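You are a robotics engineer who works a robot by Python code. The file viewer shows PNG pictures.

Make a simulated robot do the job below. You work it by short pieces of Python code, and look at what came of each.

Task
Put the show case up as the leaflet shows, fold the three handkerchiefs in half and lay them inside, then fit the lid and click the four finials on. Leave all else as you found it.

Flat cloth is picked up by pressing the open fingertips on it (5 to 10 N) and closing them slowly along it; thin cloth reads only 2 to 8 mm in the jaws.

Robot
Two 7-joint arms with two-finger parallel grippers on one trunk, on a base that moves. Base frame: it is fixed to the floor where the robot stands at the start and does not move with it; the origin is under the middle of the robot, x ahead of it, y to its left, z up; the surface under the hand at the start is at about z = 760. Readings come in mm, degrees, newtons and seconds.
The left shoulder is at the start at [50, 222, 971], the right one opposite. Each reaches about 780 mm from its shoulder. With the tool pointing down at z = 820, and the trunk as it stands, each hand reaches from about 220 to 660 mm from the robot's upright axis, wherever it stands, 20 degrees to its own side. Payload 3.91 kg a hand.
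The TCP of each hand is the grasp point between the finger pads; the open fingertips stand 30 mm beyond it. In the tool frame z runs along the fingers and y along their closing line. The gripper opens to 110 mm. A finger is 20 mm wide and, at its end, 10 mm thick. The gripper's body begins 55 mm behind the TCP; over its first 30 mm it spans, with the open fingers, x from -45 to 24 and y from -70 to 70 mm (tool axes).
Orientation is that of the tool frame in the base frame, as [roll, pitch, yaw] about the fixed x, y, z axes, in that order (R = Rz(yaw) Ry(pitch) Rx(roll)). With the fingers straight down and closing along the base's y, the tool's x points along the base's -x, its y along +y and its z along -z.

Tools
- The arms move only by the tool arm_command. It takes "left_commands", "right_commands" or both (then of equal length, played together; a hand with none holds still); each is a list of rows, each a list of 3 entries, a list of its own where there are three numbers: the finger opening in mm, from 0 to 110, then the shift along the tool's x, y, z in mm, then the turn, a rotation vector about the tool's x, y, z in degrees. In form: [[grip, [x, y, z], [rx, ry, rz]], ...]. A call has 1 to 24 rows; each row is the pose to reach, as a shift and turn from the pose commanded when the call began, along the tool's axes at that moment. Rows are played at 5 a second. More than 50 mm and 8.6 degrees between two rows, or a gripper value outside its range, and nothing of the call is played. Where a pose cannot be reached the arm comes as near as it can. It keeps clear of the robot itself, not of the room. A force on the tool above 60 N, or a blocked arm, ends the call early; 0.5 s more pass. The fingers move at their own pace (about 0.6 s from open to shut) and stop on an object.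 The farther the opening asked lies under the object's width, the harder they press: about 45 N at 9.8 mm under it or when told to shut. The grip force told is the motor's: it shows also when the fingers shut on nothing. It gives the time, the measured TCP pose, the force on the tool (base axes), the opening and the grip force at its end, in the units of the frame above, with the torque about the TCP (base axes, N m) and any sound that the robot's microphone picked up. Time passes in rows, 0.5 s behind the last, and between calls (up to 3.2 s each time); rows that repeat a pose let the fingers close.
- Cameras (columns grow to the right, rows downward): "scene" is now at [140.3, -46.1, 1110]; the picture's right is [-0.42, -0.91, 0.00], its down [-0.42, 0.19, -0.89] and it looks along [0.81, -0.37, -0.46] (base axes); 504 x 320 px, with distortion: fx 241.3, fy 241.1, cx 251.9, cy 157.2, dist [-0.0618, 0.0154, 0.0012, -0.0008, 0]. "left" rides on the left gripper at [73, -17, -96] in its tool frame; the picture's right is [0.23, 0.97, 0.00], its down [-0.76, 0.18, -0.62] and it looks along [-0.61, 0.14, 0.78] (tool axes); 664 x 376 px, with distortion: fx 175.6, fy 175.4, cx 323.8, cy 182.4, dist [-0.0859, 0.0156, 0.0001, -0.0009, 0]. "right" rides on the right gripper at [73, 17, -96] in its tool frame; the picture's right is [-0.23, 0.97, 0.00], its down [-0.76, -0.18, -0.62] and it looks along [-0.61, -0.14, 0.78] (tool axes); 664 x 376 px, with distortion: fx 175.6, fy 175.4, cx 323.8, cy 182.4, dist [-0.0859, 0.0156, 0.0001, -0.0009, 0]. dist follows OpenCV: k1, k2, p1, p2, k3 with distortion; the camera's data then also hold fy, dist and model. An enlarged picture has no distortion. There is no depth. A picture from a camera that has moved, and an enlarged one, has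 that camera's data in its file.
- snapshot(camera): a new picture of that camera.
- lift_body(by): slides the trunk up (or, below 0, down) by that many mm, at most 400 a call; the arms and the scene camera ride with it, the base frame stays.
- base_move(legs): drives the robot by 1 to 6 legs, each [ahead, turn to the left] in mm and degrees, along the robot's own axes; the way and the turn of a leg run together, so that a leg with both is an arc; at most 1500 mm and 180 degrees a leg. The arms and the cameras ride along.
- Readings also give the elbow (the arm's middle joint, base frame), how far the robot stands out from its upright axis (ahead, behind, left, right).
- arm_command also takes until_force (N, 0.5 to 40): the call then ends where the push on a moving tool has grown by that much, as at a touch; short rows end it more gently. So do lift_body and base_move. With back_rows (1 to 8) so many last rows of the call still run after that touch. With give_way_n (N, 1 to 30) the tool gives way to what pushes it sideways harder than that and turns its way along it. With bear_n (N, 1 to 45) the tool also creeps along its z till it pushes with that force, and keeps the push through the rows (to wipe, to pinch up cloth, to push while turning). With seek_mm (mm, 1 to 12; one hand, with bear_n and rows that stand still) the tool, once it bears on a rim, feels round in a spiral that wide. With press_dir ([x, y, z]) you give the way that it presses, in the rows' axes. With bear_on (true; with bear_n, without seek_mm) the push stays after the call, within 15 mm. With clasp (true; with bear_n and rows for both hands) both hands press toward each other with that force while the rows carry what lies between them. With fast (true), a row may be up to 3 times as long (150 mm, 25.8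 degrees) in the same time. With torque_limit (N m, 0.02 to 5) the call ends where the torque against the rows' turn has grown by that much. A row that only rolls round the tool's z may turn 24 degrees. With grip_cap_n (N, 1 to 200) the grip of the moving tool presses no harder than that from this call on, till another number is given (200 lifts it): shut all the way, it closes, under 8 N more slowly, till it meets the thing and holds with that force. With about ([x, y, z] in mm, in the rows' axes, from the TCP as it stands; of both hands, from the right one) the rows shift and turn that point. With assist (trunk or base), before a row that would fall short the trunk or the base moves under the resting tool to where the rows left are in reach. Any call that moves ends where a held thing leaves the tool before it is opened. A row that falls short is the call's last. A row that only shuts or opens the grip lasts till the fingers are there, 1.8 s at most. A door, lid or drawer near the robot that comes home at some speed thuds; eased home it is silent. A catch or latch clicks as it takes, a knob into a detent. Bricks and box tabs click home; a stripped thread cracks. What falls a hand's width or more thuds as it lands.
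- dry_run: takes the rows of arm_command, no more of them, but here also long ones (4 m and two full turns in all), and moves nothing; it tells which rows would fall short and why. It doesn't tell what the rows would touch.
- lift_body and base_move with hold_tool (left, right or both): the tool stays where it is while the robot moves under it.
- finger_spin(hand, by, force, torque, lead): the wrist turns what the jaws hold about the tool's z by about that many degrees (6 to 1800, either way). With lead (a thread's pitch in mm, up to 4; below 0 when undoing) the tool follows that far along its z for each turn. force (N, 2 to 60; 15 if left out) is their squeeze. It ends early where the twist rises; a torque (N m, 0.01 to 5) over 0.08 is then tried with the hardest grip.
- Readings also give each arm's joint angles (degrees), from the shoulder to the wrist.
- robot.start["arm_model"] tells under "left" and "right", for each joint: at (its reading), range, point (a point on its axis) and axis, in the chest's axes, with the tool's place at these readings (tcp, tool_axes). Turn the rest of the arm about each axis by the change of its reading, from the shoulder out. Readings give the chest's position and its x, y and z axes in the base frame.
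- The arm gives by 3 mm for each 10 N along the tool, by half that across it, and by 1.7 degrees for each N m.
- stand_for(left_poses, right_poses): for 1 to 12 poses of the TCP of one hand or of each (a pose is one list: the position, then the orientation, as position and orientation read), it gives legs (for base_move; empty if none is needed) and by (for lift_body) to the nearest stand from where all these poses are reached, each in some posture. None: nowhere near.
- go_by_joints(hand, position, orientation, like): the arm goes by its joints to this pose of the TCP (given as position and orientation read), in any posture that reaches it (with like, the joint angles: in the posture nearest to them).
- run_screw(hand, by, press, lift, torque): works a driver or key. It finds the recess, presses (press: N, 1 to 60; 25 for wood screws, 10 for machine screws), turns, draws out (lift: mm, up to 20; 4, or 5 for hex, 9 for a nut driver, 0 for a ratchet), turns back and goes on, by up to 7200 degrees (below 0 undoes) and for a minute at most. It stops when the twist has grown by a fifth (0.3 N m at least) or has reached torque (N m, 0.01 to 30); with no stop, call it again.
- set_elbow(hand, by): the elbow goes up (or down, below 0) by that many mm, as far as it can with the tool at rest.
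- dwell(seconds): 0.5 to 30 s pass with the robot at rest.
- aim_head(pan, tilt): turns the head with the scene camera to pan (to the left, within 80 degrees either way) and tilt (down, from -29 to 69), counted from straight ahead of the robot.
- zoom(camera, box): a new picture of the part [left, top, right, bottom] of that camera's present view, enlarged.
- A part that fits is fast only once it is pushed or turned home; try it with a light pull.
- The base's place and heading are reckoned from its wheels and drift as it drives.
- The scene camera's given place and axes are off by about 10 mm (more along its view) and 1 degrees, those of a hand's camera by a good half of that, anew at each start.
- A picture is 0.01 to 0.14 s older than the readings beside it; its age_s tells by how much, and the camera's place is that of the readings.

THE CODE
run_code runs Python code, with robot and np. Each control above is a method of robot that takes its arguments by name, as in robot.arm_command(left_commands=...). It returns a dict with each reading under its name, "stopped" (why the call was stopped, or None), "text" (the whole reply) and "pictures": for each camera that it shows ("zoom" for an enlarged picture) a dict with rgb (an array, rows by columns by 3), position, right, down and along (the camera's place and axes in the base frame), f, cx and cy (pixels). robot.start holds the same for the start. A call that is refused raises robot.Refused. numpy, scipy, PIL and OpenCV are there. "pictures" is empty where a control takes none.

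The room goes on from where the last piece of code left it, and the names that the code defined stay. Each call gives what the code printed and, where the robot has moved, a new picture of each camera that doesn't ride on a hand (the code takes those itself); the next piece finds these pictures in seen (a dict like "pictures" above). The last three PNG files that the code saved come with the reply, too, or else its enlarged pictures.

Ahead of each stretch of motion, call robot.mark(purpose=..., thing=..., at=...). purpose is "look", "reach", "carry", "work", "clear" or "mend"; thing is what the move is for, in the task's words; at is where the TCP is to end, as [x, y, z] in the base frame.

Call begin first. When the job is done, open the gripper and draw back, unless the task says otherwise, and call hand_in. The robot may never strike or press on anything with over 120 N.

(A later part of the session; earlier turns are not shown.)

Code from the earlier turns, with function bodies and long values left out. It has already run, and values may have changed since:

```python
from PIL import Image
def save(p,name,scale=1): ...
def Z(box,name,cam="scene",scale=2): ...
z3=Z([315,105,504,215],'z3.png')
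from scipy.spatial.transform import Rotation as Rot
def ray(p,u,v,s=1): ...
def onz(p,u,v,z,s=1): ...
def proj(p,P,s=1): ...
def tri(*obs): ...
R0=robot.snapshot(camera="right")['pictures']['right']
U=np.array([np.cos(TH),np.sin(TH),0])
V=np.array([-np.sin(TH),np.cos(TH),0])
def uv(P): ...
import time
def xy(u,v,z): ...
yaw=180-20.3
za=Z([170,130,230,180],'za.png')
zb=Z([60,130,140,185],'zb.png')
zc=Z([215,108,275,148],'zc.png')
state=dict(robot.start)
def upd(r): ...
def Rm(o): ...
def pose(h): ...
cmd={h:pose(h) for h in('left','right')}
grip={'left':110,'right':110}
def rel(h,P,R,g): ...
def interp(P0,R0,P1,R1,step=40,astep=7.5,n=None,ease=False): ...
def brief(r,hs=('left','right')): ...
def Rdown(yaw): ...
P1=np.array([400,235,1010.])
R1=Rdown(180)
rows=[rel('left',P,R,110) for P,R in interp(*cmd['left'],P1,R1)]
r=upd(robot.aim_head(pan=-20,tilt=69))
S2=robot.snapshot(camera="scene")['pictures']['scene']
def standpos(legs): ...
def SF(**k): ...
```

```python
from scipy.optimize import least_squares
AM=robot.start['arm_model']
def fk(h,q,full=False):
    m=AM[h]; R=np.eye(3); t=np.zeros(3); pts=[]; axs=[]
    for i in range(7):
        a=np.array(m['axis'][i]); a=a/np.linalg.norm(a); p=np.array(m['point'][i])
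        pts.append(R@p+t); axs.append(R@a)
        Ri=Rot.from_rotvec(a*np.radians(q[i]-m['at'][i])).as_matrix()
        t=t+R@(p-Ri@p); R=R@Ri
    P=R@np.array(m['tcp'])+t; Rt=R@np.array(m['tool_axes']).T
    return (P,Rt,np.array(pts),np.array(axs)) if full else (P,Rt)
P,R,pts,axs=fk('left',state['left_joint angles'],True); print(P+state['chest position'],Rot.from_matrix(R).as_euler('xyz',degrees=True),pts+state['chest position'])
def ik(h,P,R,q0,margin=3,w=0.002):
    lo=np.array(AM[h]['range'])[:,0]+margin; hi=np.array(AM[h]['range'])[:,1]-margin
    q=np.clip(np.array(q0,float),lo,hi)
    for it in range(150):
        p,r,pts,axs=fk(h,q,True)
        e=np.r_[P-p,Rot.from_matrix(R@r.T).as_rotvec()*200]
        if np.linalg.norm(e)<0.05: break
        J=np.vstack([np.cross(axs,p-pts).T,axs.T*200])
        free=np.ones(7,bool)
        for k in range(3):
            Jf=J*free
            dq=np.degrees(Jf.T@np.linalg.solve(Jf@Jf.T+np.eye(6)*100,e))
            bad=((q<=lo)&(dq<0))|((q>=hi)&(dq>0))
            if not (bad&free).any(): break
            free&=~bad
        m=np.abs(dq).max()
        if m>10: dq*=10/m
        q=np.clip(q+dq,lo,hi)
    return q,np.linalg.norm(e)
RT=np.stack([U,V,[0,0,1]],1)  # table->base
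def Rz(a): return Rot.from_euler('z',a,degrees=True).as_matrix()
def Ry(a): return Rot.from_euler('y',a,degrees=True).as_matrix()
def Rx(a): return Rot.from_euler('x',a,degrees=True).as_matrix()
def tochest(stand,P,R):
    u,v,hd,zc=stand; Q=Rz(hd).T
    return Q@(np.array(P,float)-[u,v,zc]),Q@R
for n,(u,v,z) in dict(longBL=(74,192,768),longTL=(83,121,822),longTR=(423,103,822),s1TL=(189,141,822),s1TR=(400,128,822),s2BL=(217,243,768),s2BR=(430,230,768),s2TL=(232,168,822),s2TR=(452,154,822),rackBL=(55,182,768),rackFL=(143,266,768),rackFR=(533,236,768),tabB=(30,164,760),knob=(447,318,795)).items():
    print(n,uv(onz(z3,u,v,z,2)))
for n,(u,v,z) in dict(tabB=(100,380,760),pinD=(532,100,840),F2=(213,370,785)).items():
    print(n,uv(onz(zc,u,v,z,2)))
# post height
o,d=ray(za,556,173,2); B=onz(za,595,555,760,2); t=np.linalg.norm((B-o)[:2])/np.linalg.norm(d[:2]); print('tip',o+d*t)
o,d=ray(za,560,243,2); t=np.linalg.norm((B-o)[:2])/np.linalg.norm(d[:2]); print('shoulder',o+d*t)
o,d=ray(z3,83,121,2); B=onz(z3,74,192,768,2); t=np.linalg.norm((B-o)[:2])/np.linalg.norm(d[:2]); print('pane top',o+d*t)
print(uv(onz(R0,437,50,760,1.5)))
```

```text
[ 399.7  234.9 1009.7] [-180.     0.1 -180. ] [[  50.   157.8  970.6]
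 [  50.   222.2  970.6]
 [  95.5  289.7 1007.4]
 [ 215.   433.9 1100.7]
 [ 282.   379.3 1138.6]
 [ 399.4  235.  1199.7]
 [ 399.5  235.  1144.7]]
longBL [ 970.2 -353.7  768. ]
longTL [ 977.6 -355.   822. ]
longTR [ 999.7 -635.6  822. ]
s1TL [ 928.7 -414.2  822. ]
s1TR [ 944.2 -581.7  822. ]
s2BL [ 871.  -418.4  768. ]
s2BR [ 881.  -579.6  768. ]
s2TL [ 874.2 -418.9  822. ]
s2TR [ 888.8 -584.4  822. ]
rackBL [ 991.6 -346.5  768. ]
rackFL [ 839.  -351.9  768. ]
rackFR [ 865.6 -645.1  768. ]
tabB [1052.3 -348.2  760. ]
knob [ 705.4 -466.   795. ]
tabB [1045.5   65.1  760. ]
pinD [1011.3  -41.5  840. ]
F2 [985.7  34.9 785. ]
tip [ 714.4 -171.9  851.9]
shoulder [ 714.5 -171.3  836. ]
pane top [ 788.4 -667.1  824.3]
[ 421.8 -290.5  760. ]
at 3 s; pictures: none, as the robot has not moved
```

```python
for z in (950,1100,1250):
    for (u,v) in ((900,0),(950,-100),(900,300)):
        print(z,u,v,SF(right_poses=[list(xy(u,v,z))+[180,0,yaw]]))
qR=state['right_joint angles']; qL=state['left_joint angles']
def test(h,stand,P,R,q0):
    q,e=ik(h,*tochest(stand,P,R),q0); return np.round(q),round(e,1)
st=(315,40,36,1030)
def RD(a): return Rdown(180+a)   # a=0: camera on the near side, closing along v
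print('right')
for n,P,R in [('B',(730,86,835),RD(-20)),('A',(774,145,835),RD(0)),('D',(1011,-41,835),RD(25)),('FR',(745,-255,900),RD(0)),('BR',(915,-255,900),RD(90)),('BR',(915,-255,900),RD(-90)),('BL',(915,35,900),RD(90)),('BL',(915,35,900),RD(-90)),
   ('long',(985,-480,835),Rx(-30)@RD(-90)),('long',(985,-480,835),Rx(-30)@RD(90)),('s1',(936,-498,835),Rx(-25)@RD(-90)),('s2',(881,-501,835),RD(-90)),('front',(745,-110,880),Rx(-30)@RD(-90))]:
    print(n,test('right',st,P,R,qR))
st=(315,40,12,1030)
for n,P,R in [('C',(770,439,835),RD(30)),('FL',(745,35,900),RD(0)),('A',(774,145,835),RD(0)),('B',(730,86,835),RD(-20))]:
    print(n,test('left',st,P,R,qL))
```

```text
950 900 0 (array([376.,  75.]), array([326.5, 200.7]), 50, -100.0)
950 950 -100 (array([301., -75.]), array([308.2,  34.2]), 50, -100.0)
950 900 300 (array([301., 150.]), array([230. , 245.2]), 80, 100.0)
1100 900 0 (array([226., -75.]), array([237.9,   8.2]), 80, 100.0)
1100 950 -100 (array([226., -75.]), array([237.9,   8.2]), 80, 100.0)
1100 900 300 (array([301., 150.]), array([230. , 245.2]), 80, 100.0)
1250 900 0 None
1250 950 -100 None
1250 900 300 None
right
B (array([-42., 144.,  29., 123., 113., -50., 114.]), np.float64(0.0))
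A (array([-58., 144.,  46., 106., 111., -63.,  91.]), np.float64(0.0))
D (array([-62., 133.,  29.,  59., 129., -69.,   5.]), np.float64(0.0))
FR (array([ 57., 133., -64., 126., 109., -79.,  32.]), np.float64(0.0))
BR (array([ -18.,   80.,   41.,   86.,   78., -112.,  -66.]), np.float64(0.0))
BR (array([ 11., 115., -29.,  86., 116., -77., 110.]), np.float64(0.0))
BL (array([-47., 132.,  35.,  86., 120., -74., -34.]), np.float64(0.0))
BL (array([-40., 144.,  15.,  86., 137., -63., 137.]), np.float64(0.0))
long (array([ 41.,  76., -18.,  35.,  35., -88.,  77.]), np.float64(0.0))
long (array([-56., 104.,  17.,  35.,  97., -70., -96.]), np.float64(0.0))
s1 (array([ 28.,  98., -49.,  51.,  84., -75.,  86.]), np.float64(0.0))
s2 (array([ 43., 105., -73.,  46., 119., -78.,  66.]), np.float64(0.0))
front (array([-18., 144.,  -1., 132., 113., -70., 167.]), np.float64(0.0))
C (array([ 102.,   45., -110.,   77.,  -79.,   81., -132.]), np.float64(0.0))
FL (array([ 109.,   -5., -102.,   75.,  -68.,   82., -116.]), np.float64(0.0))
A (array([ 101.,   11., -107.,   81.,  -77.,   78., -125.]), np.float64(0.0))
B (array([ 102.,    6., -105.,   88.,  -78.,   77., -133.]), np.float64(0.0))
at 3 s; pictures: scene
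```

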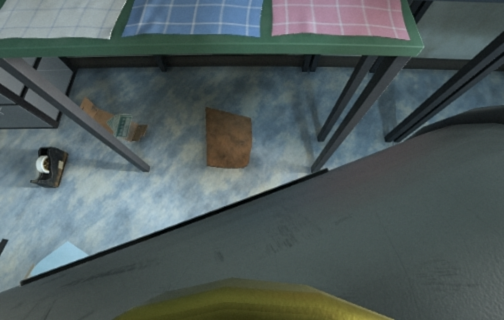

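```python
rng=np.random.default_rng(0); res=[]; t0=time.time()
while time.time()-t0<100 and len(res)<150:
    u=rng.uniform(780,1050); v=rng.uniform(-350,500); z=rng.uniform(800,1200); h=rng.choice(['left','right'])
    s=SF(**{h+'_poses':[list(xy(u,v,z))+[180,0,yaw]]})
    if s is not None: res.append((round(s[1][0]),round(s[1][1]),s[2],s[3]))
print(len(res),time.time()-t0)
import collections
d=collections.defaultdict(set)
for a in res: d[(a[3],a[0],a[1])].add(a[2])
for k in sorted(d): print(k,sorted(d[k]))
for (u,v) in ((55,710),(820,425),(440,570)):
    for z in (1000,980,960): print(onz(S2,u,v,z,2.5))
```

```text
150 29.793893814086914
(-100.0, 308, 34) [-70, -40, 35, 50]
(-100.0, 327, 201) [-70, -40, 20, 35, 50, 80]
(0.0, 212, 78) [-40, 20]
(0.0, 230, 245) [35, 80]
(0.0, 238, 8) [20]
(0.0, 256, 175) [20]
(0.0, 282, 104) [-10]
(100.0, 168, -18) [-40]
(100.0, 212, 78) [-70, -40, 50]
(100.0, 230, 245) [-70, -40, 35, 50, 80]
(100.0, 238, 8) [-40, 20, 35, 80]
(100.0, 256, 175) [20]
(100.0, 282, 104) [-10]
(200.0, 123, -114) [-70]
(200.0, 168, -18) [-70, 50]
(200.0, 186, 149) [-70, 80]
[ 108.    16.7 1000. ]
[111.6  34.3 980. ]
[115.2  51.8 960. ]
[ 108.8  -40.8 1000. ]
[112.7 -49.3 980. ]
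[116.7 -57.8 960. ]
[ 108.3  -10.6 1000. ]
[112.   -5.4 980. ]
[115.7  -0.3 960. ]
at 3 s; pictures: scene
```

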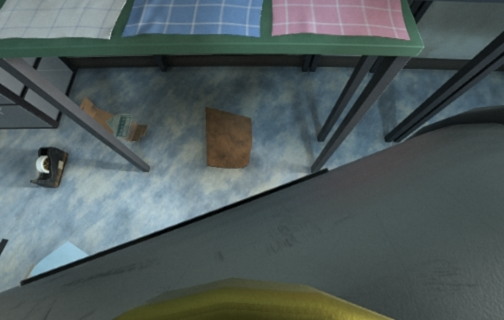

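```python
def ang(a,b): d=uv(b)-uv(a); return round(np.degrees(np.arctan2(d[1],d[0])),1),round(np.linalg.norm(d),1)
for n,p,pts in [('B',za,[(531,562),(610,577),(659,540)]),('A',za,[(308,478),(401,470)]),('C',zb,[(355,500),(423,462)])]:
    Q=[onz(p,u,v,760,2) for u,v in pts]; print(n,[uv(q) for q in Q],[ang(Q[i],Q[i+1]) for i in range(len(Q)-1)])
P1=np.array([404,-387,1041.]); R1=Rdown(180+80)
rows=[rel('right',P,R,60) for P,R in interp(*cmd['right'],P1,R1,astep=8.4)]
print(robot.dry_run(right_commands=rows)['text'])
robot.mark(purpose="look",thing="room between trunk and table",at=list(P1))
r=upd(robot.arm_command(right_commands=rows)); brief(r,['right']); cmd['right']=(P1,R1); grip['right']=60
R1p=robot.snapshot(camera="right")['pictures']['right']; save(R1p,'r.png',2)
```

```text
B [array([727.7, 100.2, 760. ]), array([720.1,  82.5, 760. ]), array([735.,  73., 760.])] [(np.float64(-113.1), np.float64(19.3)), (np.float64(-32.7), np.float64(17.6))]
A [array([768.9, 155.2, 760. ]), array([771. , 134.5, 760. ])] [(np.float64(-84.2), np.float64(20.9))]
C [array([756.9, 431.4, 760. ]), array([775. , 424.2, 760. ])] [(np.float64(-21.6), np.float64(19.4))]
every row is in reach
t 5.7 stopped None
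  right [403.6, -387.0, 1041.3] [180.0, 0.1, -99.7] F [0.1, -1.2, -0.2] M [0.2, 0.17, 0.14] open 60.3 0.2 q [-22.7, 127.1, 41.6, 81.7, 123.1, -106.2, -63.3]
at 6 s; pictures: scene, r.png
```

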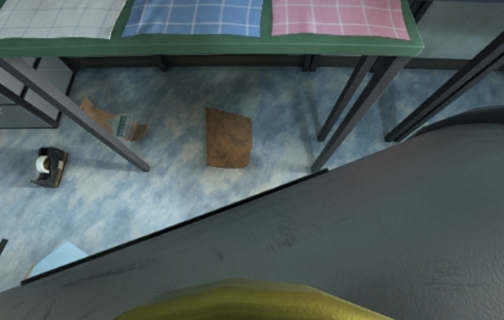

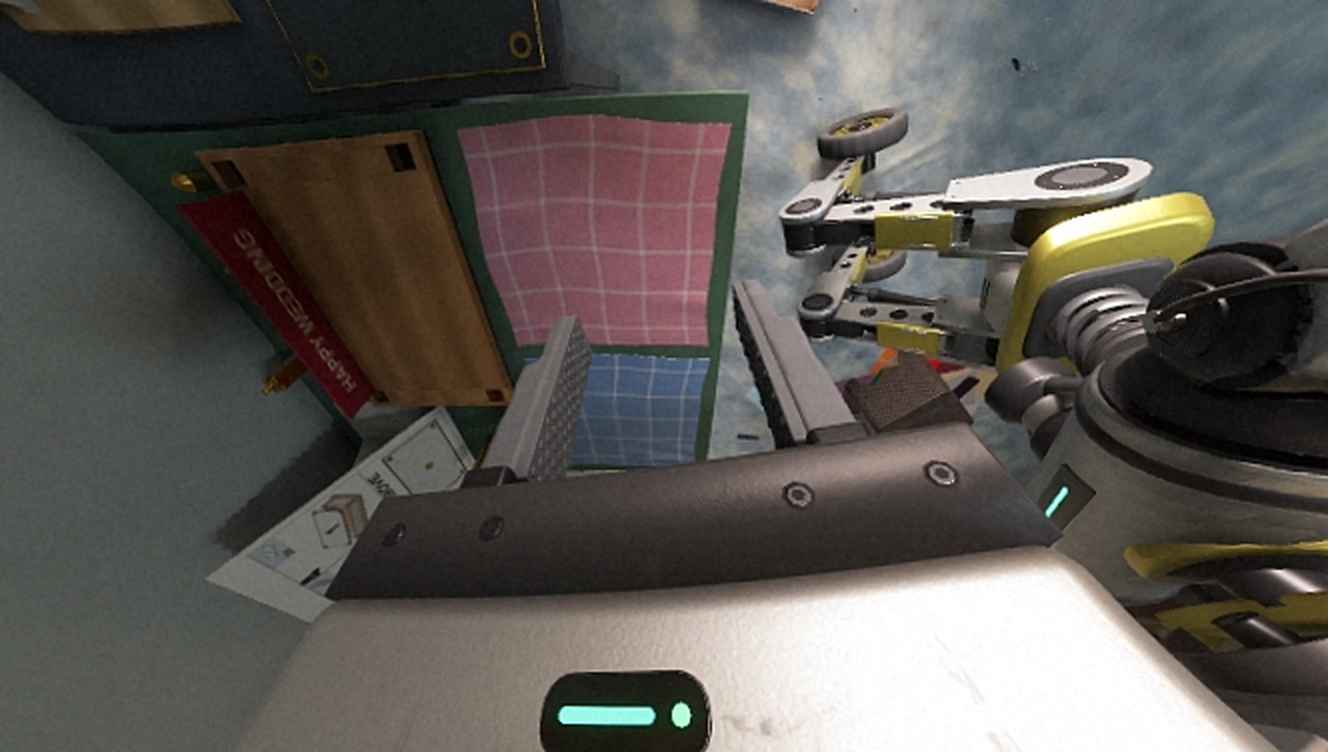

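```python
zh=Z([440,60,664,290],'zh.png','right',1.6)
def onplane(p,u,v,n,c,s=1):
    o,d=ray(p,u,v,s); n=np.array(n,float); return o+d*(c-o@n)/(d@n)
for n,(u,v) in dict(waistbot=(1085,330),waisttop=(1130,350),hipaxisR=(1075,176),wheel=(862,132),knee=(803,208),hipcornerF=(1035,255),hipcornerB=(1212,212),hipFL=(1000,362)).items():
    print(n,onplane(R1p,u,v,[1,0,0],0,2),onplane(R1p,u,v,[0,1,0],-150,2),onz(R1p,u,v,740,2))
print(uv(onz(R1p,747,93,760,2)),uv(onz(R1p,703,440,760,2)),uv(onz(R1p,80,130,760,2)))
```

```text
waistbot [  0.  -98.2 842.3] [  54.  -150.   884.8] [-130.3   26.8  740. ]
waisttop [   0.  -102.6  885.5] [  50. -150.  919.] [-217.2  103.   740. ]
hipaxisR [   0.  -249.8  777.8] [-180.3 -150.   605.2] [ -39.5 -227.9  740. ]
wheel [   0.  -251.3  340.8] [-184.5 -150.   -51.4] [ 187.8 -354.5  740. ]
knee [   0.    34.3 -117.1] [ 140.4 -150.   353.1] [ 255.9 -301.6  740. ]
hipcornerF [   0.  -155.4  760.1] [  -6.7 -150.   753.4] [ -20.  -139.3  740. ]
hipcornerB [   0.  -237.3  877.9] [-148.7 -150.   775.4] [-200.  -119.9  740. ]
hipFL [  0.   27.1 752.8] [ 136.9 -150.   893. ] [-12.5  43.2 740. ]
[ 422.3 -300.   760. ] [438.4 166.  760. ] [1050.  -309.6  760. ]
at 6 s; pictures: zh.png
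```

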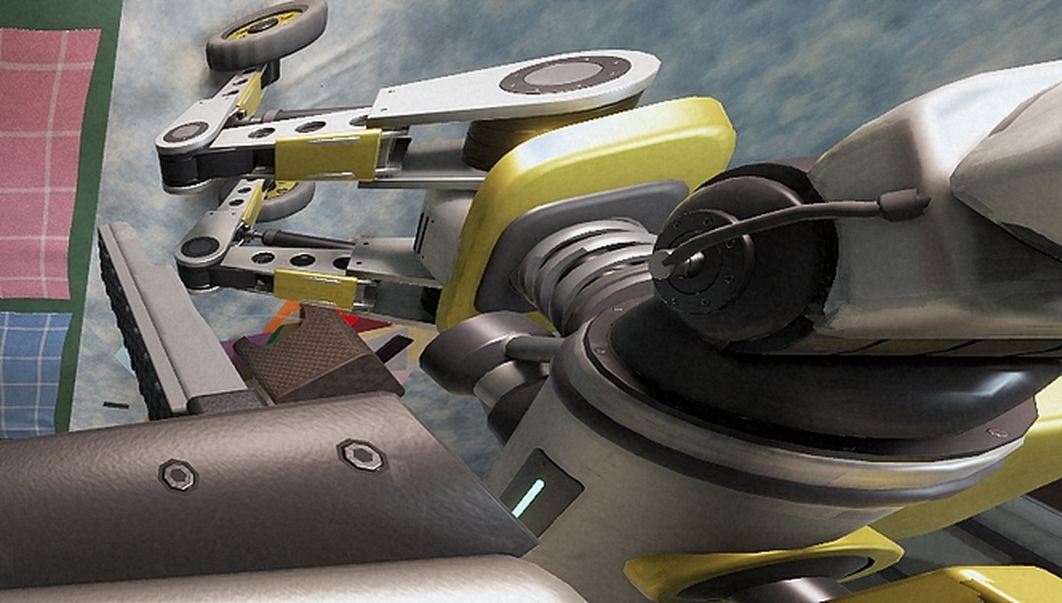

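```python
from PIL import ImageDraw
def overlay(p,pts,name,s=2,lines=()):
    im=Image.fromarray(p['rgb'].astype(np.uint8)); im=im.resize((int(im.width*s),int(im.height*s)),Image.LANCZOS); d=ImageDraw.Draw(im)
    for n,P in pts.items():
        u,v=proj(p,P,s)[0]; d.line([u-5,v,u+5,v],fill=(255,0,0)); d.line([u,v-5,u,v+5],fill=(255,0,0)); d.text((u+5,v+3),str(n),fill=(255,0,255))
    for a,b in lines:
        q=proj(p,np.linspace(a,b,12),s); d.line([tuple(x) for x in q],fill=(0,255,0))
    im.save(name)
pts={z:(0,0,z) for z in (0,200,400,600,700,760,870,970)}
pts.update(Ls=(50,222,970),Rs=(50,-222,970),f=(110,0,970),w1=(0,-250,0),w2=(0,250,0))
overlay(R1p,pts,'r.png',2)
print({k:v for k,v in R1p.items() if k!='rgb'})
```

```text
{'position': array([ 374.2, -456.9, 1136.1]), 'right': array([-0.9,  0.4,  0. ]), 'down': array([0.3, 0.7, 0.6]), 'along': array([ 0.2,  0.6, -0.8]), 'f': 175.6, 'cx': 323.8, 'cy': 182.4, 'fy': 175.4, 'dist': array([-0.1,  0. ,  0. , -0. ,  0. ]), 'model': 'radial', 'age_s': 0.032}
at 6 s; pictures: r.png
```

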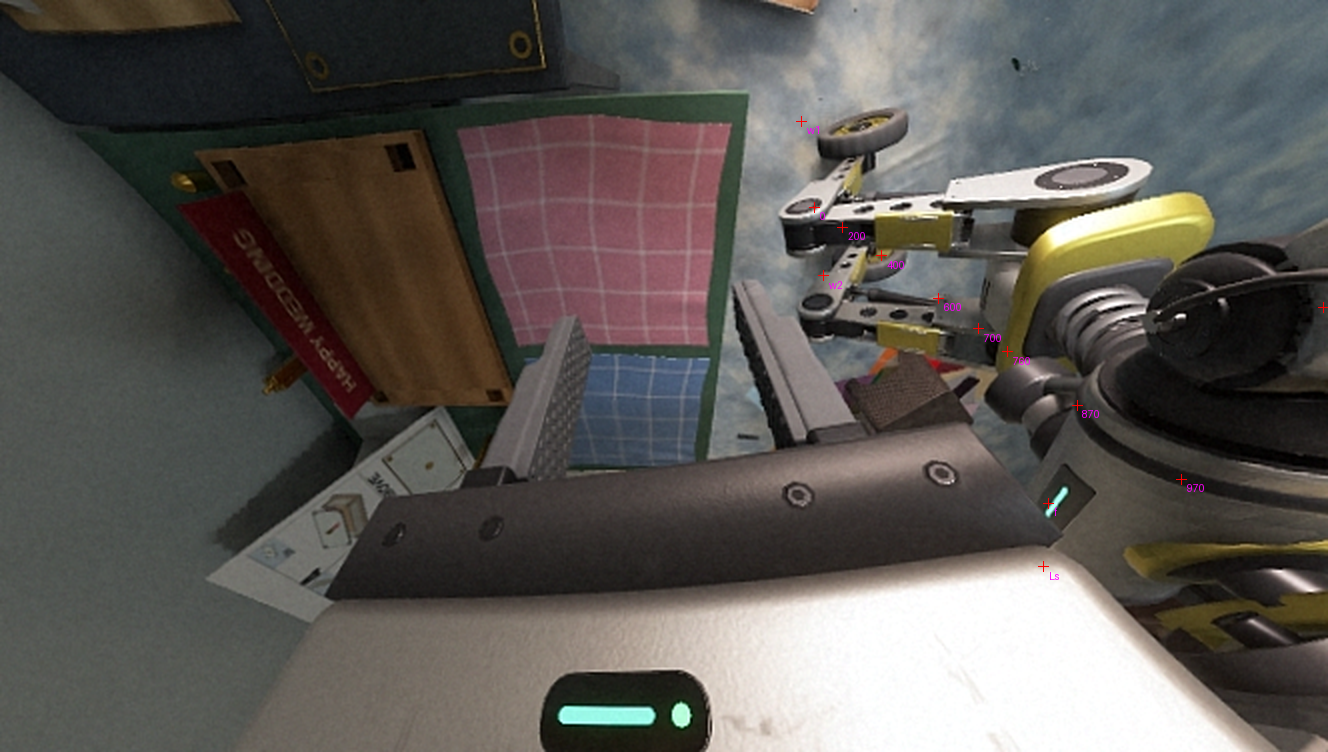

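```python
def symm(a,b,off):
    o,d1=ray(R1p,*a,2); _,d2=ray(R1p,*b,2)
    # same x,z ; y1+y2=off
    n1=np.hypot(d1[0],d1[2]); n2=np.hypot(d2[0],d2[2])
    s=(off-2*o[1])/(d1[1]/n1+d2[1]/n2)
    return o+d1/n1*s,o+d2/n2*s
print('knee',symm((803,208),(818,303),-50))
print('wheel',symm((862,128),(868,255),-40))
print('hipfront',symm((1035,255),(1000,362),0))
print('thigh plate',symm((915,230),(908,337),0))
zh=Z([480,150,570,240],'zh.png','right',1.6)
```

```text
knee (array([ 140.8, -150.5,  354.3]), array([138.7, 100.5, 354.9]))
wheel (array([-108.5, -201.5,  111.8]), array([-105. ,  161.5,  110.2]))
hipfront (array([ -63.7, -104. ,  696.1]), array([-59.5, 104. , 691.9]))
thigh plate (array([  18.2, -120.2,  549.5]), array([ 21. , 120.2, 547.8]))
at 6 s; pictures: zh.png
```

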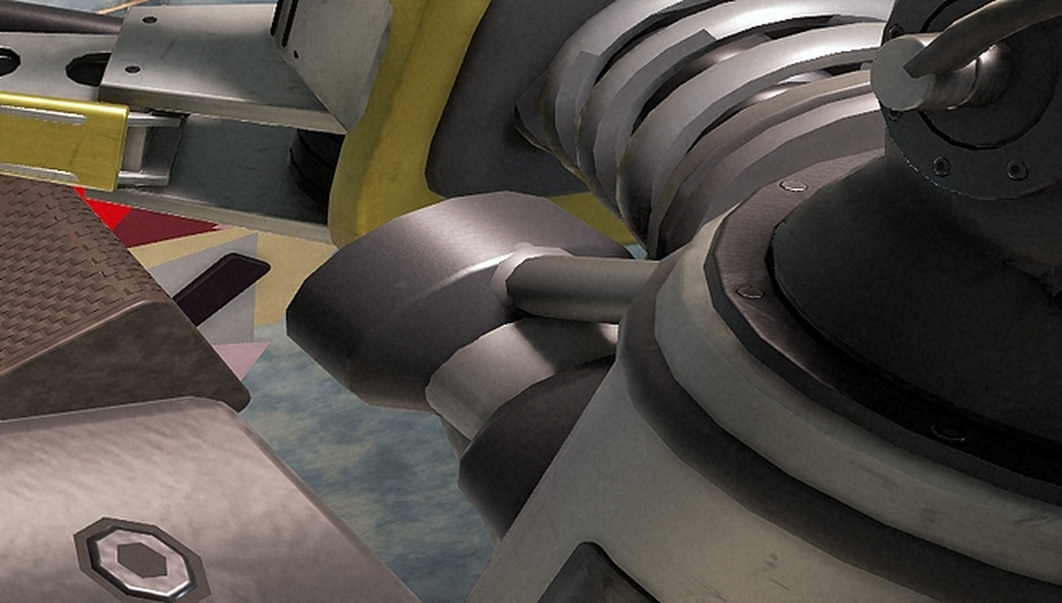

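```python
def sync():
    for h in('left','right'): cmd[h]=pose(h)
robot.mark(purpose="reach",thing="posts",at=[764,-56,1010])
r=upd(robot.lift_body(by=-100,hold_tool='left')); brief(r); print(r['text'][-260:])
r=upd(robot.aim_head(pan=0,tilt=32))
r=upd(robot.base_move(legs=[[310,-27]])); print(r['text']); sync()
```

```text
t 7.7 stopped None
  left [399.6, 235.0, 1010.8] [-180.0, 0.1, 180.0] F [-1.1, -0.5, 0.3] M [-0.11, -0.37, -0.21] open 110.0 0.0 q [144.3, 38.4, -107.9, 77.9, -51.8, 115.3, -138.5]
  right [403.9, -387.0, 941.4] [180.0, 0.1, -99.9] F [-0.5, -1.3, 1.0] M [0.31, 0.11, 0.19] open 60.3 0.0 q [-22.6, 127.2, 41.4, 81.7, 123.1, -106.0, -63.2]
41.0]
trunk travel left (down, up): [-113.0, 370.0]
robot x, y, heading: [0.9, -0.0, -0.0]
stands out: [460.0, 290.0, 460.0, 520.0]
chest position: [0.0, -0.0, 871.0]
chest axes: [[1.0, 0.0, 0.0], [0.0, 1.0, 0.0], [0.0, 0.0, 1.0]]
head pan, tilt: [-20.0, 68.7]
t: 11.5
left_position: [766.1, -51.8, 1010.4]
left_orientation: [-180.0, 0.1, 152.3]
left_wrist_force: [-1.7, -0.4, -0.3]
left_moment: [-0.17, -0.2, -0.13]
left_opening: 110.0
left_finger_force: 0.0
left_joint angles: [144.2, 38.5, -107.8, 78.0, -51.9, 115.3, -138.4]
left_elbow: [661.0, 181.0, 1066.0]
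right_position: [480.6, -604.5, 941.0]
right_orientation: [-180.0, 0.1, -127.6]
right_wrist_force: [-0.2, 1.0, 0.9]
right_moment: [-0.17, -0.07, 0.02]
right_opening: 60.3
right_finger_force: 0.1
right_joint angles: [-22.6, 127.2, 41.3, 81.7, 123.1, -106.0, -63.1]
right_elbow: [214.0, -537.0, 1041.0]
trunk travel left (down, up): [-113.0, 369.0]
robot x, y, heading: [306.1, -78.2, -27.4]
stands out: [460.0, 290.0, 460.0, 520.0]
chest position: [303.1, -73.9, 871.1]
chest axes: [[0.8852, -0.4653, -0.0001], [0.4653, 0.8852, 0.0001], [0.0, -0.0001, 1.0]]
head pan, tilt: [-0.1, 31.9]
at 11 s; pictures: scene
```

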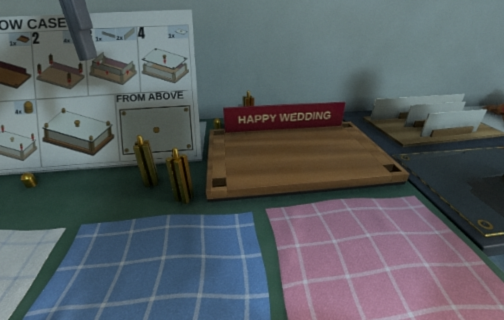

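```python
DB=[]
def snap(cam,name=None,s=2):
    p=robot.snapshot(camera=cam)['pictures'][cam]; p=dict(p); p['cam']=cam; p['stand']=STAND
    if cam!='scene': p['tool']=pose(cam)
    DB.append(p)
    if name: save(p,name,s)
    return p
STAND=1
pL=snap('left','l.png'); pR=snap('right','r.png'); pS=snap('scene','s.png',2.5)
for z in (950,1100):
    r=robot.stand_for(right_poses=[list(xy(700,-200,z))+[180,0,yaw]]); print(z,r['text'])
r=robot.stand_for(right_poses=[list(xy(780,-200,1150))+[180,0,yaw]]); print(r['text'])
```

```text
950 legs: []
by: 0.0
1100 legs: []
by: 200.0
legs: []
by: 300.0
at 11 s; pictures: scene, l.png, r.png, s.png
```

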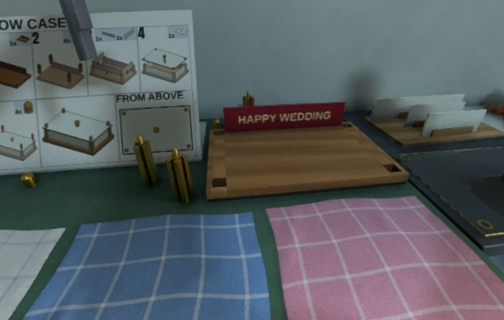

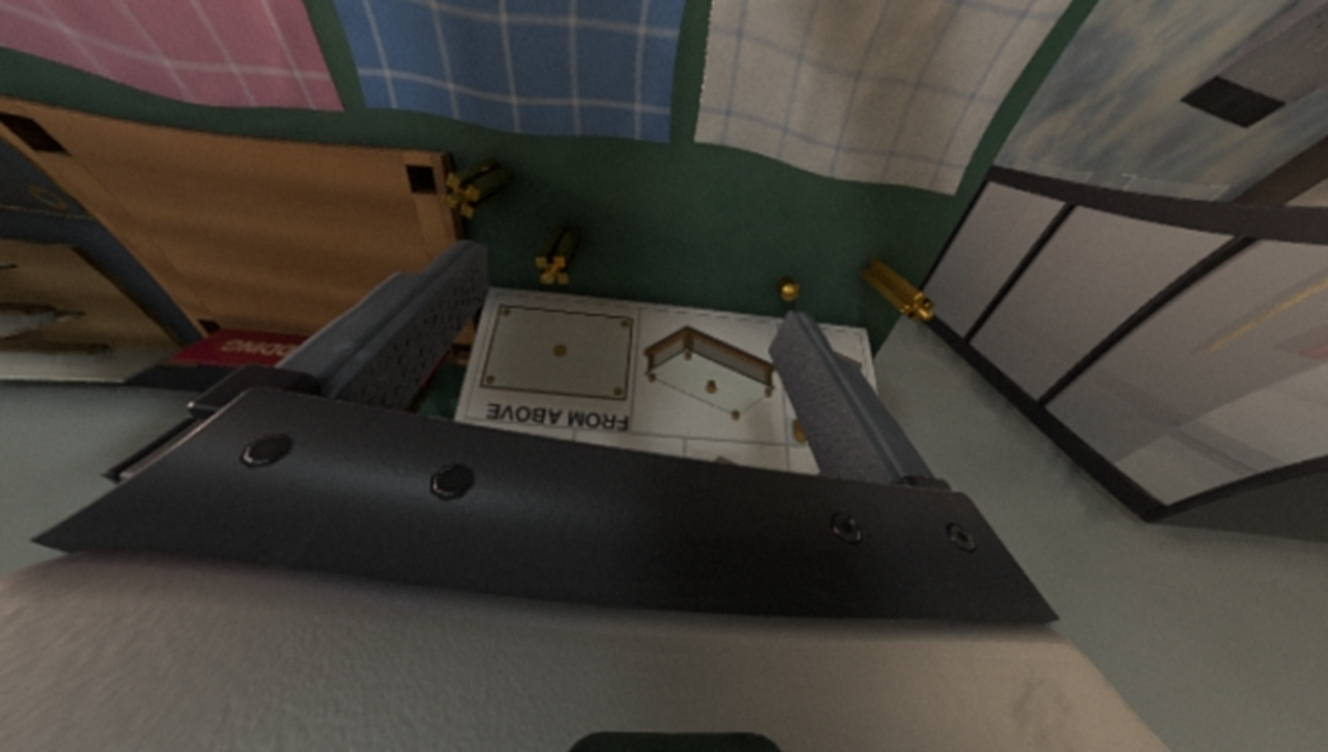

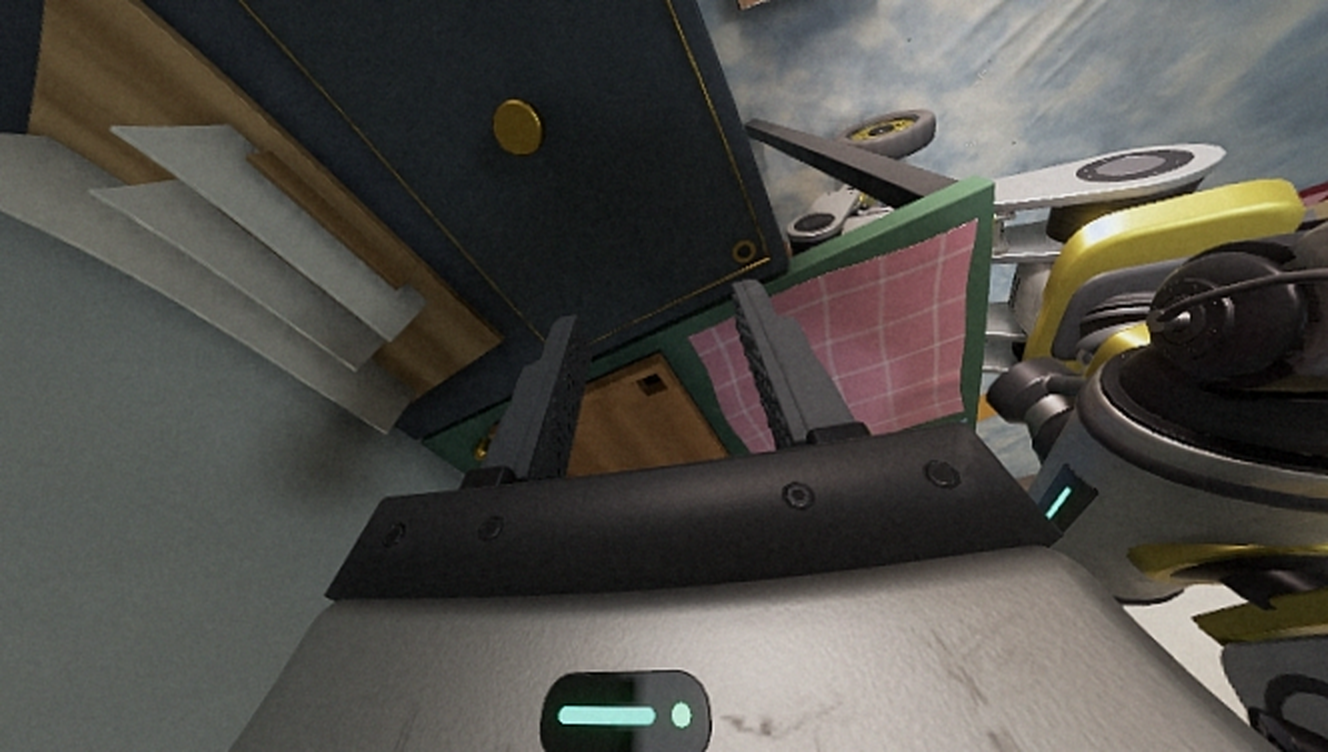

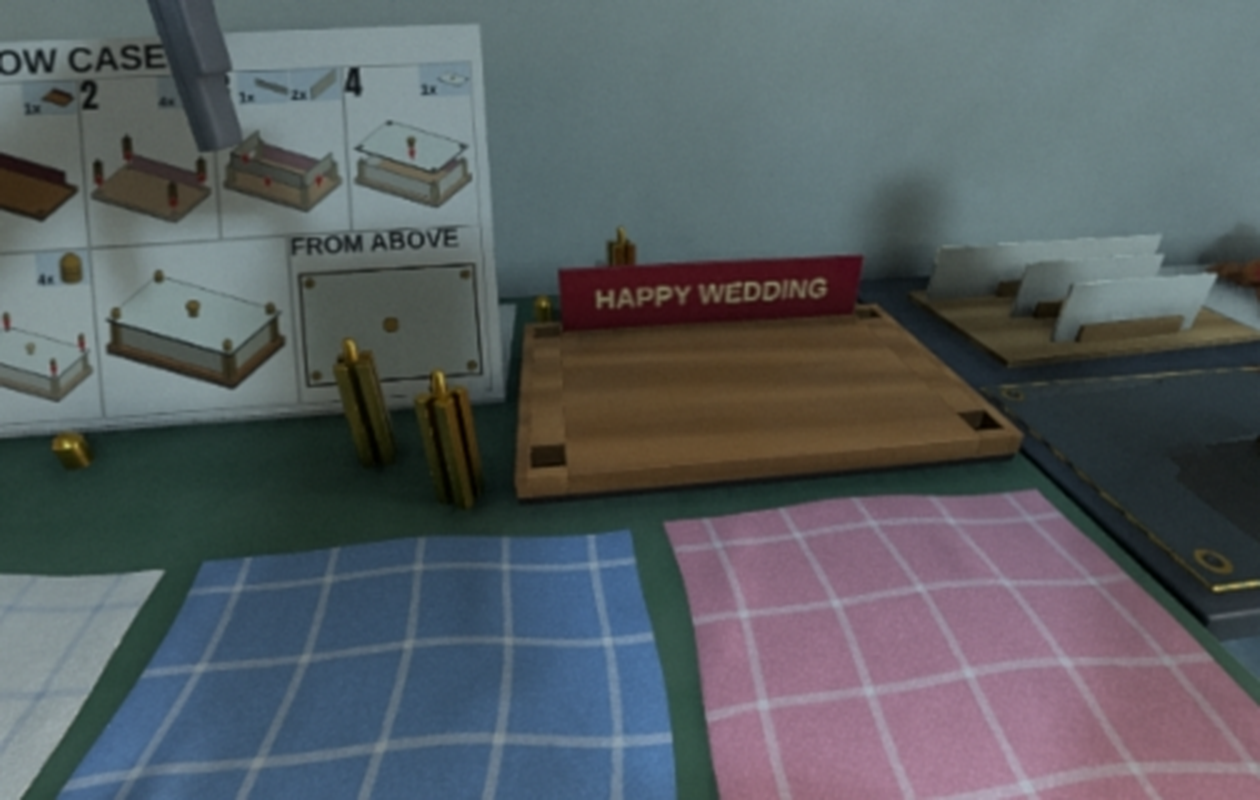

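```python
VIEWS=[]
def zoomp(cam,box):
    p=dict(robot.zoom(camera=cam,box=[float(b) for b in box])['pictures']['zoom']); p['cam']=cam; p['stand']=STAND; return p
def view(cam,name=None,tiles=True,s=2):
    p=snap(cam,name,s); p['tiles']=[]; p['id']=len(VIEWS); p['opening']=state.get(cam+'_opening'); p['q']=state.get(cam+'_joint angles')
    if tiles:
        if cam=='scene': boxes=[[x,y,x+190,y+120] for x in (0,157,314) for y in (0,100,200)]
        else: boxes=[[x,y,x+200,y+113] for x in (0,155,310,464) for y in (0,80,160)]
        for b in boxes: p['tiles'].append(zoomp(cam,b))
    VIEWS.append(p); return p
t0=time.time()
vL=view('left'); vR=view('right'); vS=view('scene'); print(time.time()-t0)
for t in vL['tiles'][:5]: print(t['f'],t['cx'],t['cy'],t['rgb'].shape)
print(repr(vL['right'].tolist()),vL['position'].tolist(),vL['dist'].tolist())
save(vL['tiles'][3],'a.png',1.5); save(vL['tiles'][4],'b.png',1.5); save(vL['tiles'][7],'c.png',1.5)
```

```text
9.291130065917969
501.9 1021.8 586.3 (377, 664, 3)
517.6 1044.0 341.6 (377, 664, 3)
518.4 1045.1 74.5 (377, 664, 3)
486.3 548.1 572.2 (377, 664, 3)
531.0 564.2 342.0 (377, 664, 3)
[0.2532, 0.9674, 0.0001] [692.9, -33.1, 1106.6] [-0.0859, 0.0156, 0.0001, -0.0009, 0.0]
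at 11 s; pictures: a.png, b.png, c.png
```

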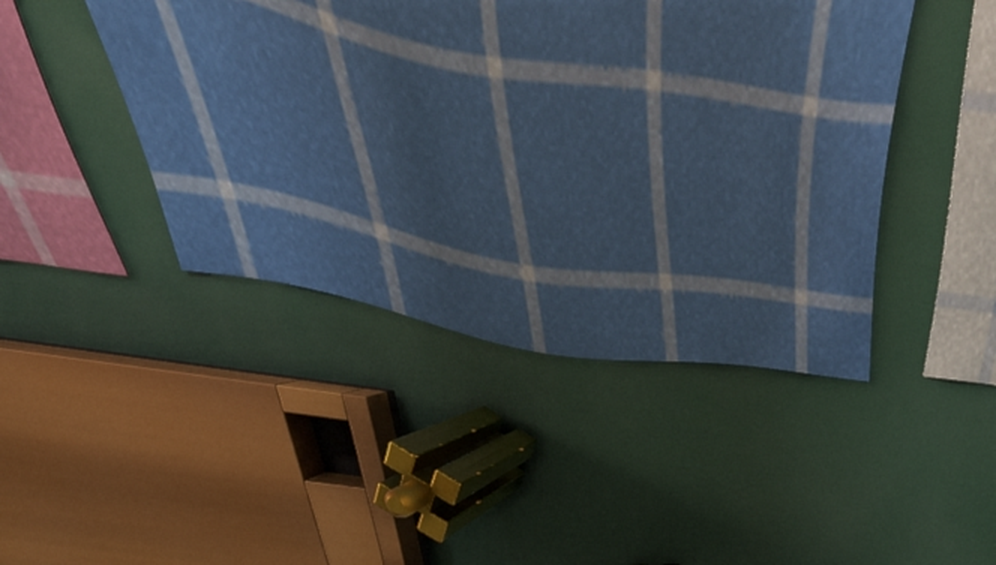

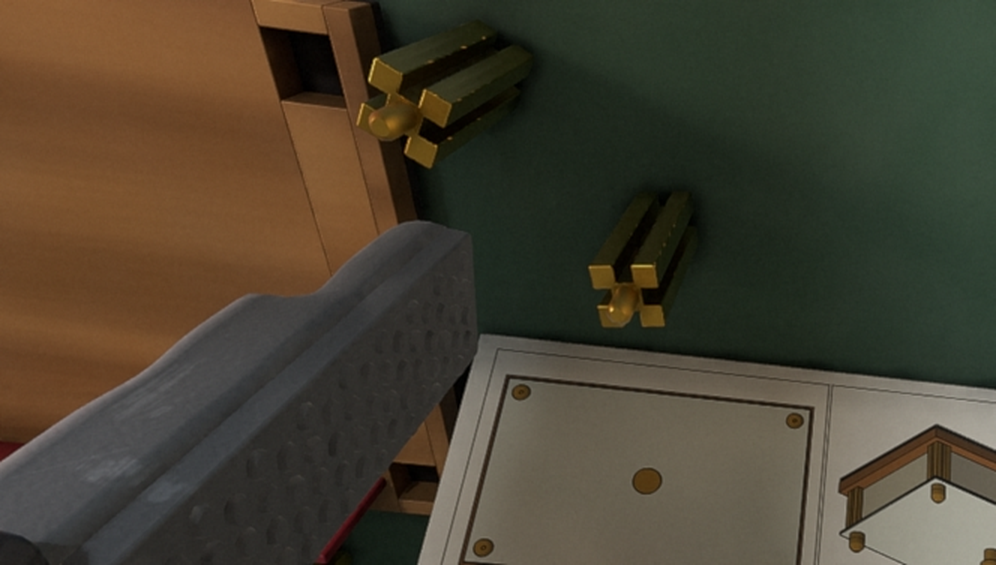

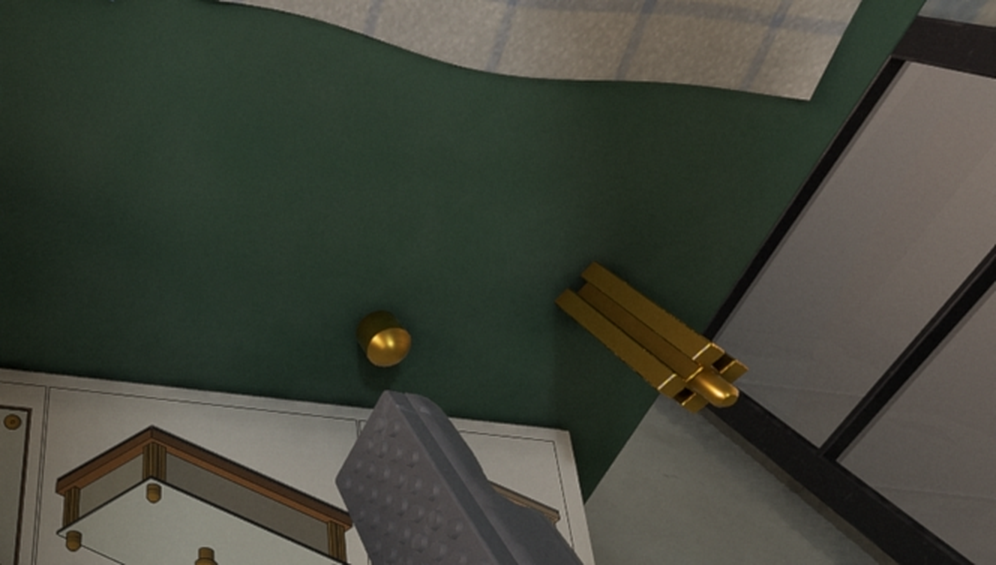

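```python
def T(u,v,z): return RT@np.array([u,v,z],float)
def RDt(a): return RT@Rdown(180+a)
def tyaw(R): 
    x=-(RT.T@R)[:,0]; return np.degrees(np.arctan2(x[1],x[0]))
def path(P0,R0,g0,wps,step=42,astep=7.8):
    out=[]
    for w in wps:
        P1,R1,g1=w[:3]; st=w[3] if len(w)>3 else step
        seg=interp(P0,R0,np.array(P1,float),R1,st,astep); n=len(seg)
        for i,(P,R) in enumerate(seg): out.append((P,R,g0+(g1-g0)*(i+1)/n if g1>0 and g0>0 else g1))
        P0,R0,g0=np.array(P1,float),R1,g1
    return out
def rows_of(h,pts):
    cmd[h]=pose(h); return [rel(h,P,R,g) for P,R,g in pts]
def show(r,hs):
    print('t',r.get('t'),'stopped:',r['stopped'],'| sound:',r.get('sound'))
    for h in hs:
        P,R=pose(h); zt=RT.T@R[:,2]
        print(' ',h,'uvz',uv(P),'yaw %.2f'%tyaw(R),'lean',np.round(np.degrees(zt[:2]),2).tolist(),'F',RT.T@np.array(state[h+'_wrist_force']),'M',np.round(RT.T@np.array(state[h+'_moment']),2).tolist(),'open',state[h+'_opening'],state[h+'_finger_force'],'q',np.round(state[h+'_joint angles']).astype(int).tolist())
    known={'t','stopped','text','pictures','trunk travel left (down, up)','robot x, y, heading','stands out','chest position','chest axes','head pan, tilt'}
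    for line in r['text'].split('\n'):
        k=line.split(':')[0]
        if k in known or k in('left_position','left_orientation','left_wrist_force','left_moment','left_opening','left_finger_force','left_joint angles','left_elbow','right_position','right_orientation','right_wrist_force','right_moment','right_opening','right_finger_force','right_joint angles','right_elbow') or 'joints allow' in k: continue
        print('  >',line)
def go(h,wps,dry=False,step=42,hold=0,**kw):
    pts=path(*pose(h),grip[h],wps,step); pts+=[pts[-1]]*hold
    rows=rows_of(h,pts)
    d=robot.dry_run(**{h+'_commands':rows[:24]})['text']
    if dry or 'every row is in reach' not in d:
        print(len(rows),'rows;',d)
        if dry or not kw.pop('force',False): return None
    kw.pop('force',None)
    r=upd(robot.arm_command(**{h+'_commands':rows},**kw)); grip[h]=pts[-1][2]; show(r,[h]); return r
def mark(purpose,thing,P): robot.mark(purpose=purpose,thing=thing,at=[float(x) for x in P])
t=vL['tiles'][7]
a=onz(t,556,300,760,1.5); b=onz(t,595,262,760,1.5); print(uv(a),uv(b),ang(b,a)); print('pin',uv(onz(t,727,396,849,1.5)))
t=vL['tiles'][4]; print('A',uv(onz(t,619,312,849,1.5)),'B',uv(onz(t,381,125,849,1.5)))
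print('sock',[uv(onz(t,u,v,780,1.5)) for u,v in [(259,26),(329,35),(347,108),(280,100)]])
mark('reach','post',T(772,436,826))
go('left',[(T(765,400,975),RDt(-18),70),(T(768,436,915),RDt(-22),52)])
v=view('left','l.png')
```

```text
[788.3 452.1 760. ] [769.3 460.8 760. ] (np.float64(-24.6), np.float64(20.9))
pin [785.7 472.4 849. ]
A [785.6 142.8 849. ] B [732.5  77.  849. ]
sock [array([722.6,   7.3, 780. ]), array([723.,  31., 780.]), array([746.8,  30.5, 780. ]), array([746.4,   6.5, 780. ])]
7 rows; left hand would fall short: row 5, 6, 7 (row 5: joint 6, 7 at its end (1 is at the shoulder); short by 29.0 mm and 2.0 degrees; another posture of the arm reaches the last pose; with assist the robot looks for a place from which the rows are in reach)
at 11 s; pictures: scene, l.png
```

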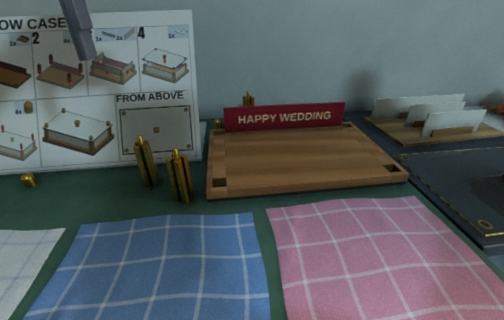

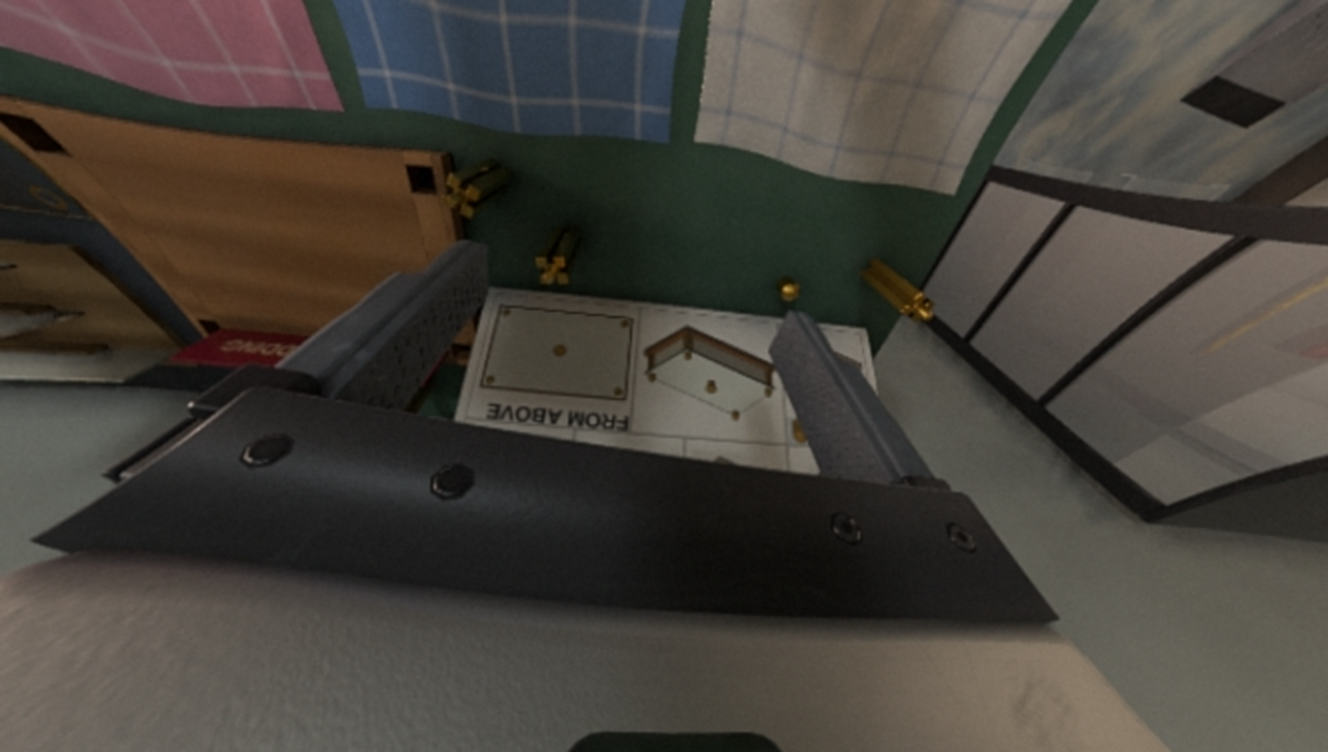

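```python
VIEWS.pop()
t4=vL['tiles'][4]; t7=vL['tiles'][7]
sv=vS
for n,a,b in [('dot',(t4,647,481,1.5),(sv,391,324,2.5)),('BR',(t4,521,392,1.5),(sv,468,369,2.5)),('TR',(t4,484,548,1.5),(sv,466,273,2.5)),('BL',(t4,795,421,1.5),(sv,315,377,2.5)),
   ('Apin',(t4,619,312,1.5),(sv,350,343,2.5)),('Bpin',(t4,381,125,1.5),(sv,439,375,2.5)),('sock',(t4,259,26,1.5),(sv,565,463,2.5)),('F1',(t7,388,348,1.5),(sv,67,438,2.5))]:
    X,e=tri(a,b); print(n,uv(X),e)
print('leaflet bottom left',uv(onz(t7,569,431,762,1.5)),uv(onz(t4,481,335,762,1.5)))
def chest():
    return np.array(state['chest position'],float),np.array(state['chest axes'],float).T
c,Q=chest(); P,R=fk('left',state['left_joint angles']); print(c+Q@P,c+Q.T@P,state['left_position'])
```

```text
dot [886.1 140.3 809.9] [1.5, 1.5]
BR [857.6  82.1 784.8] [4.2, 4.2]
TR [899.9  79.3 844.5] [4.9, 4.9]
BL [871.6 203.4 774.7] [1.6, 1.6]
Apin [790.  140.2 841. ] [0.7, 0.7]
Bpin [731.9  77.9 848.9] [1.0, 1.0]
sock [719.3  17.6 795.5] [0.7, 0.7]
F1 [824.8 372.6 763.4] [10.9, 10.9]
leaflet bottom left [855.4 492.5 762. ] [845.6  55.  762. ]
[ 766.2  -51.5 1010.3] [ 547.3  320.3 1010.3] [766.1, -51.8, 1010.4]
at 11 s; pictures: none, as the robot has not moved
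```

```python
mark('reach','post',T(782,463,826))
go('left',[(T(775,440,945),RDt(60),60),(T(780,460,915),RDt(66),52)])
v=view('left','l.png')
```

```text
t 13.9 stopped: None | sound: None
  left uvz [780.8 460.4 914.7] yaw 66.10 lean [-0.21, -0.23] F [-0.6  0.5  0.9] M [-0.4, -0.32, -0.07] open 52.0 0.0 q [148, 61, -130, 70, -71, 111, -104]
at 14 s; pictures: scene, l.png
```

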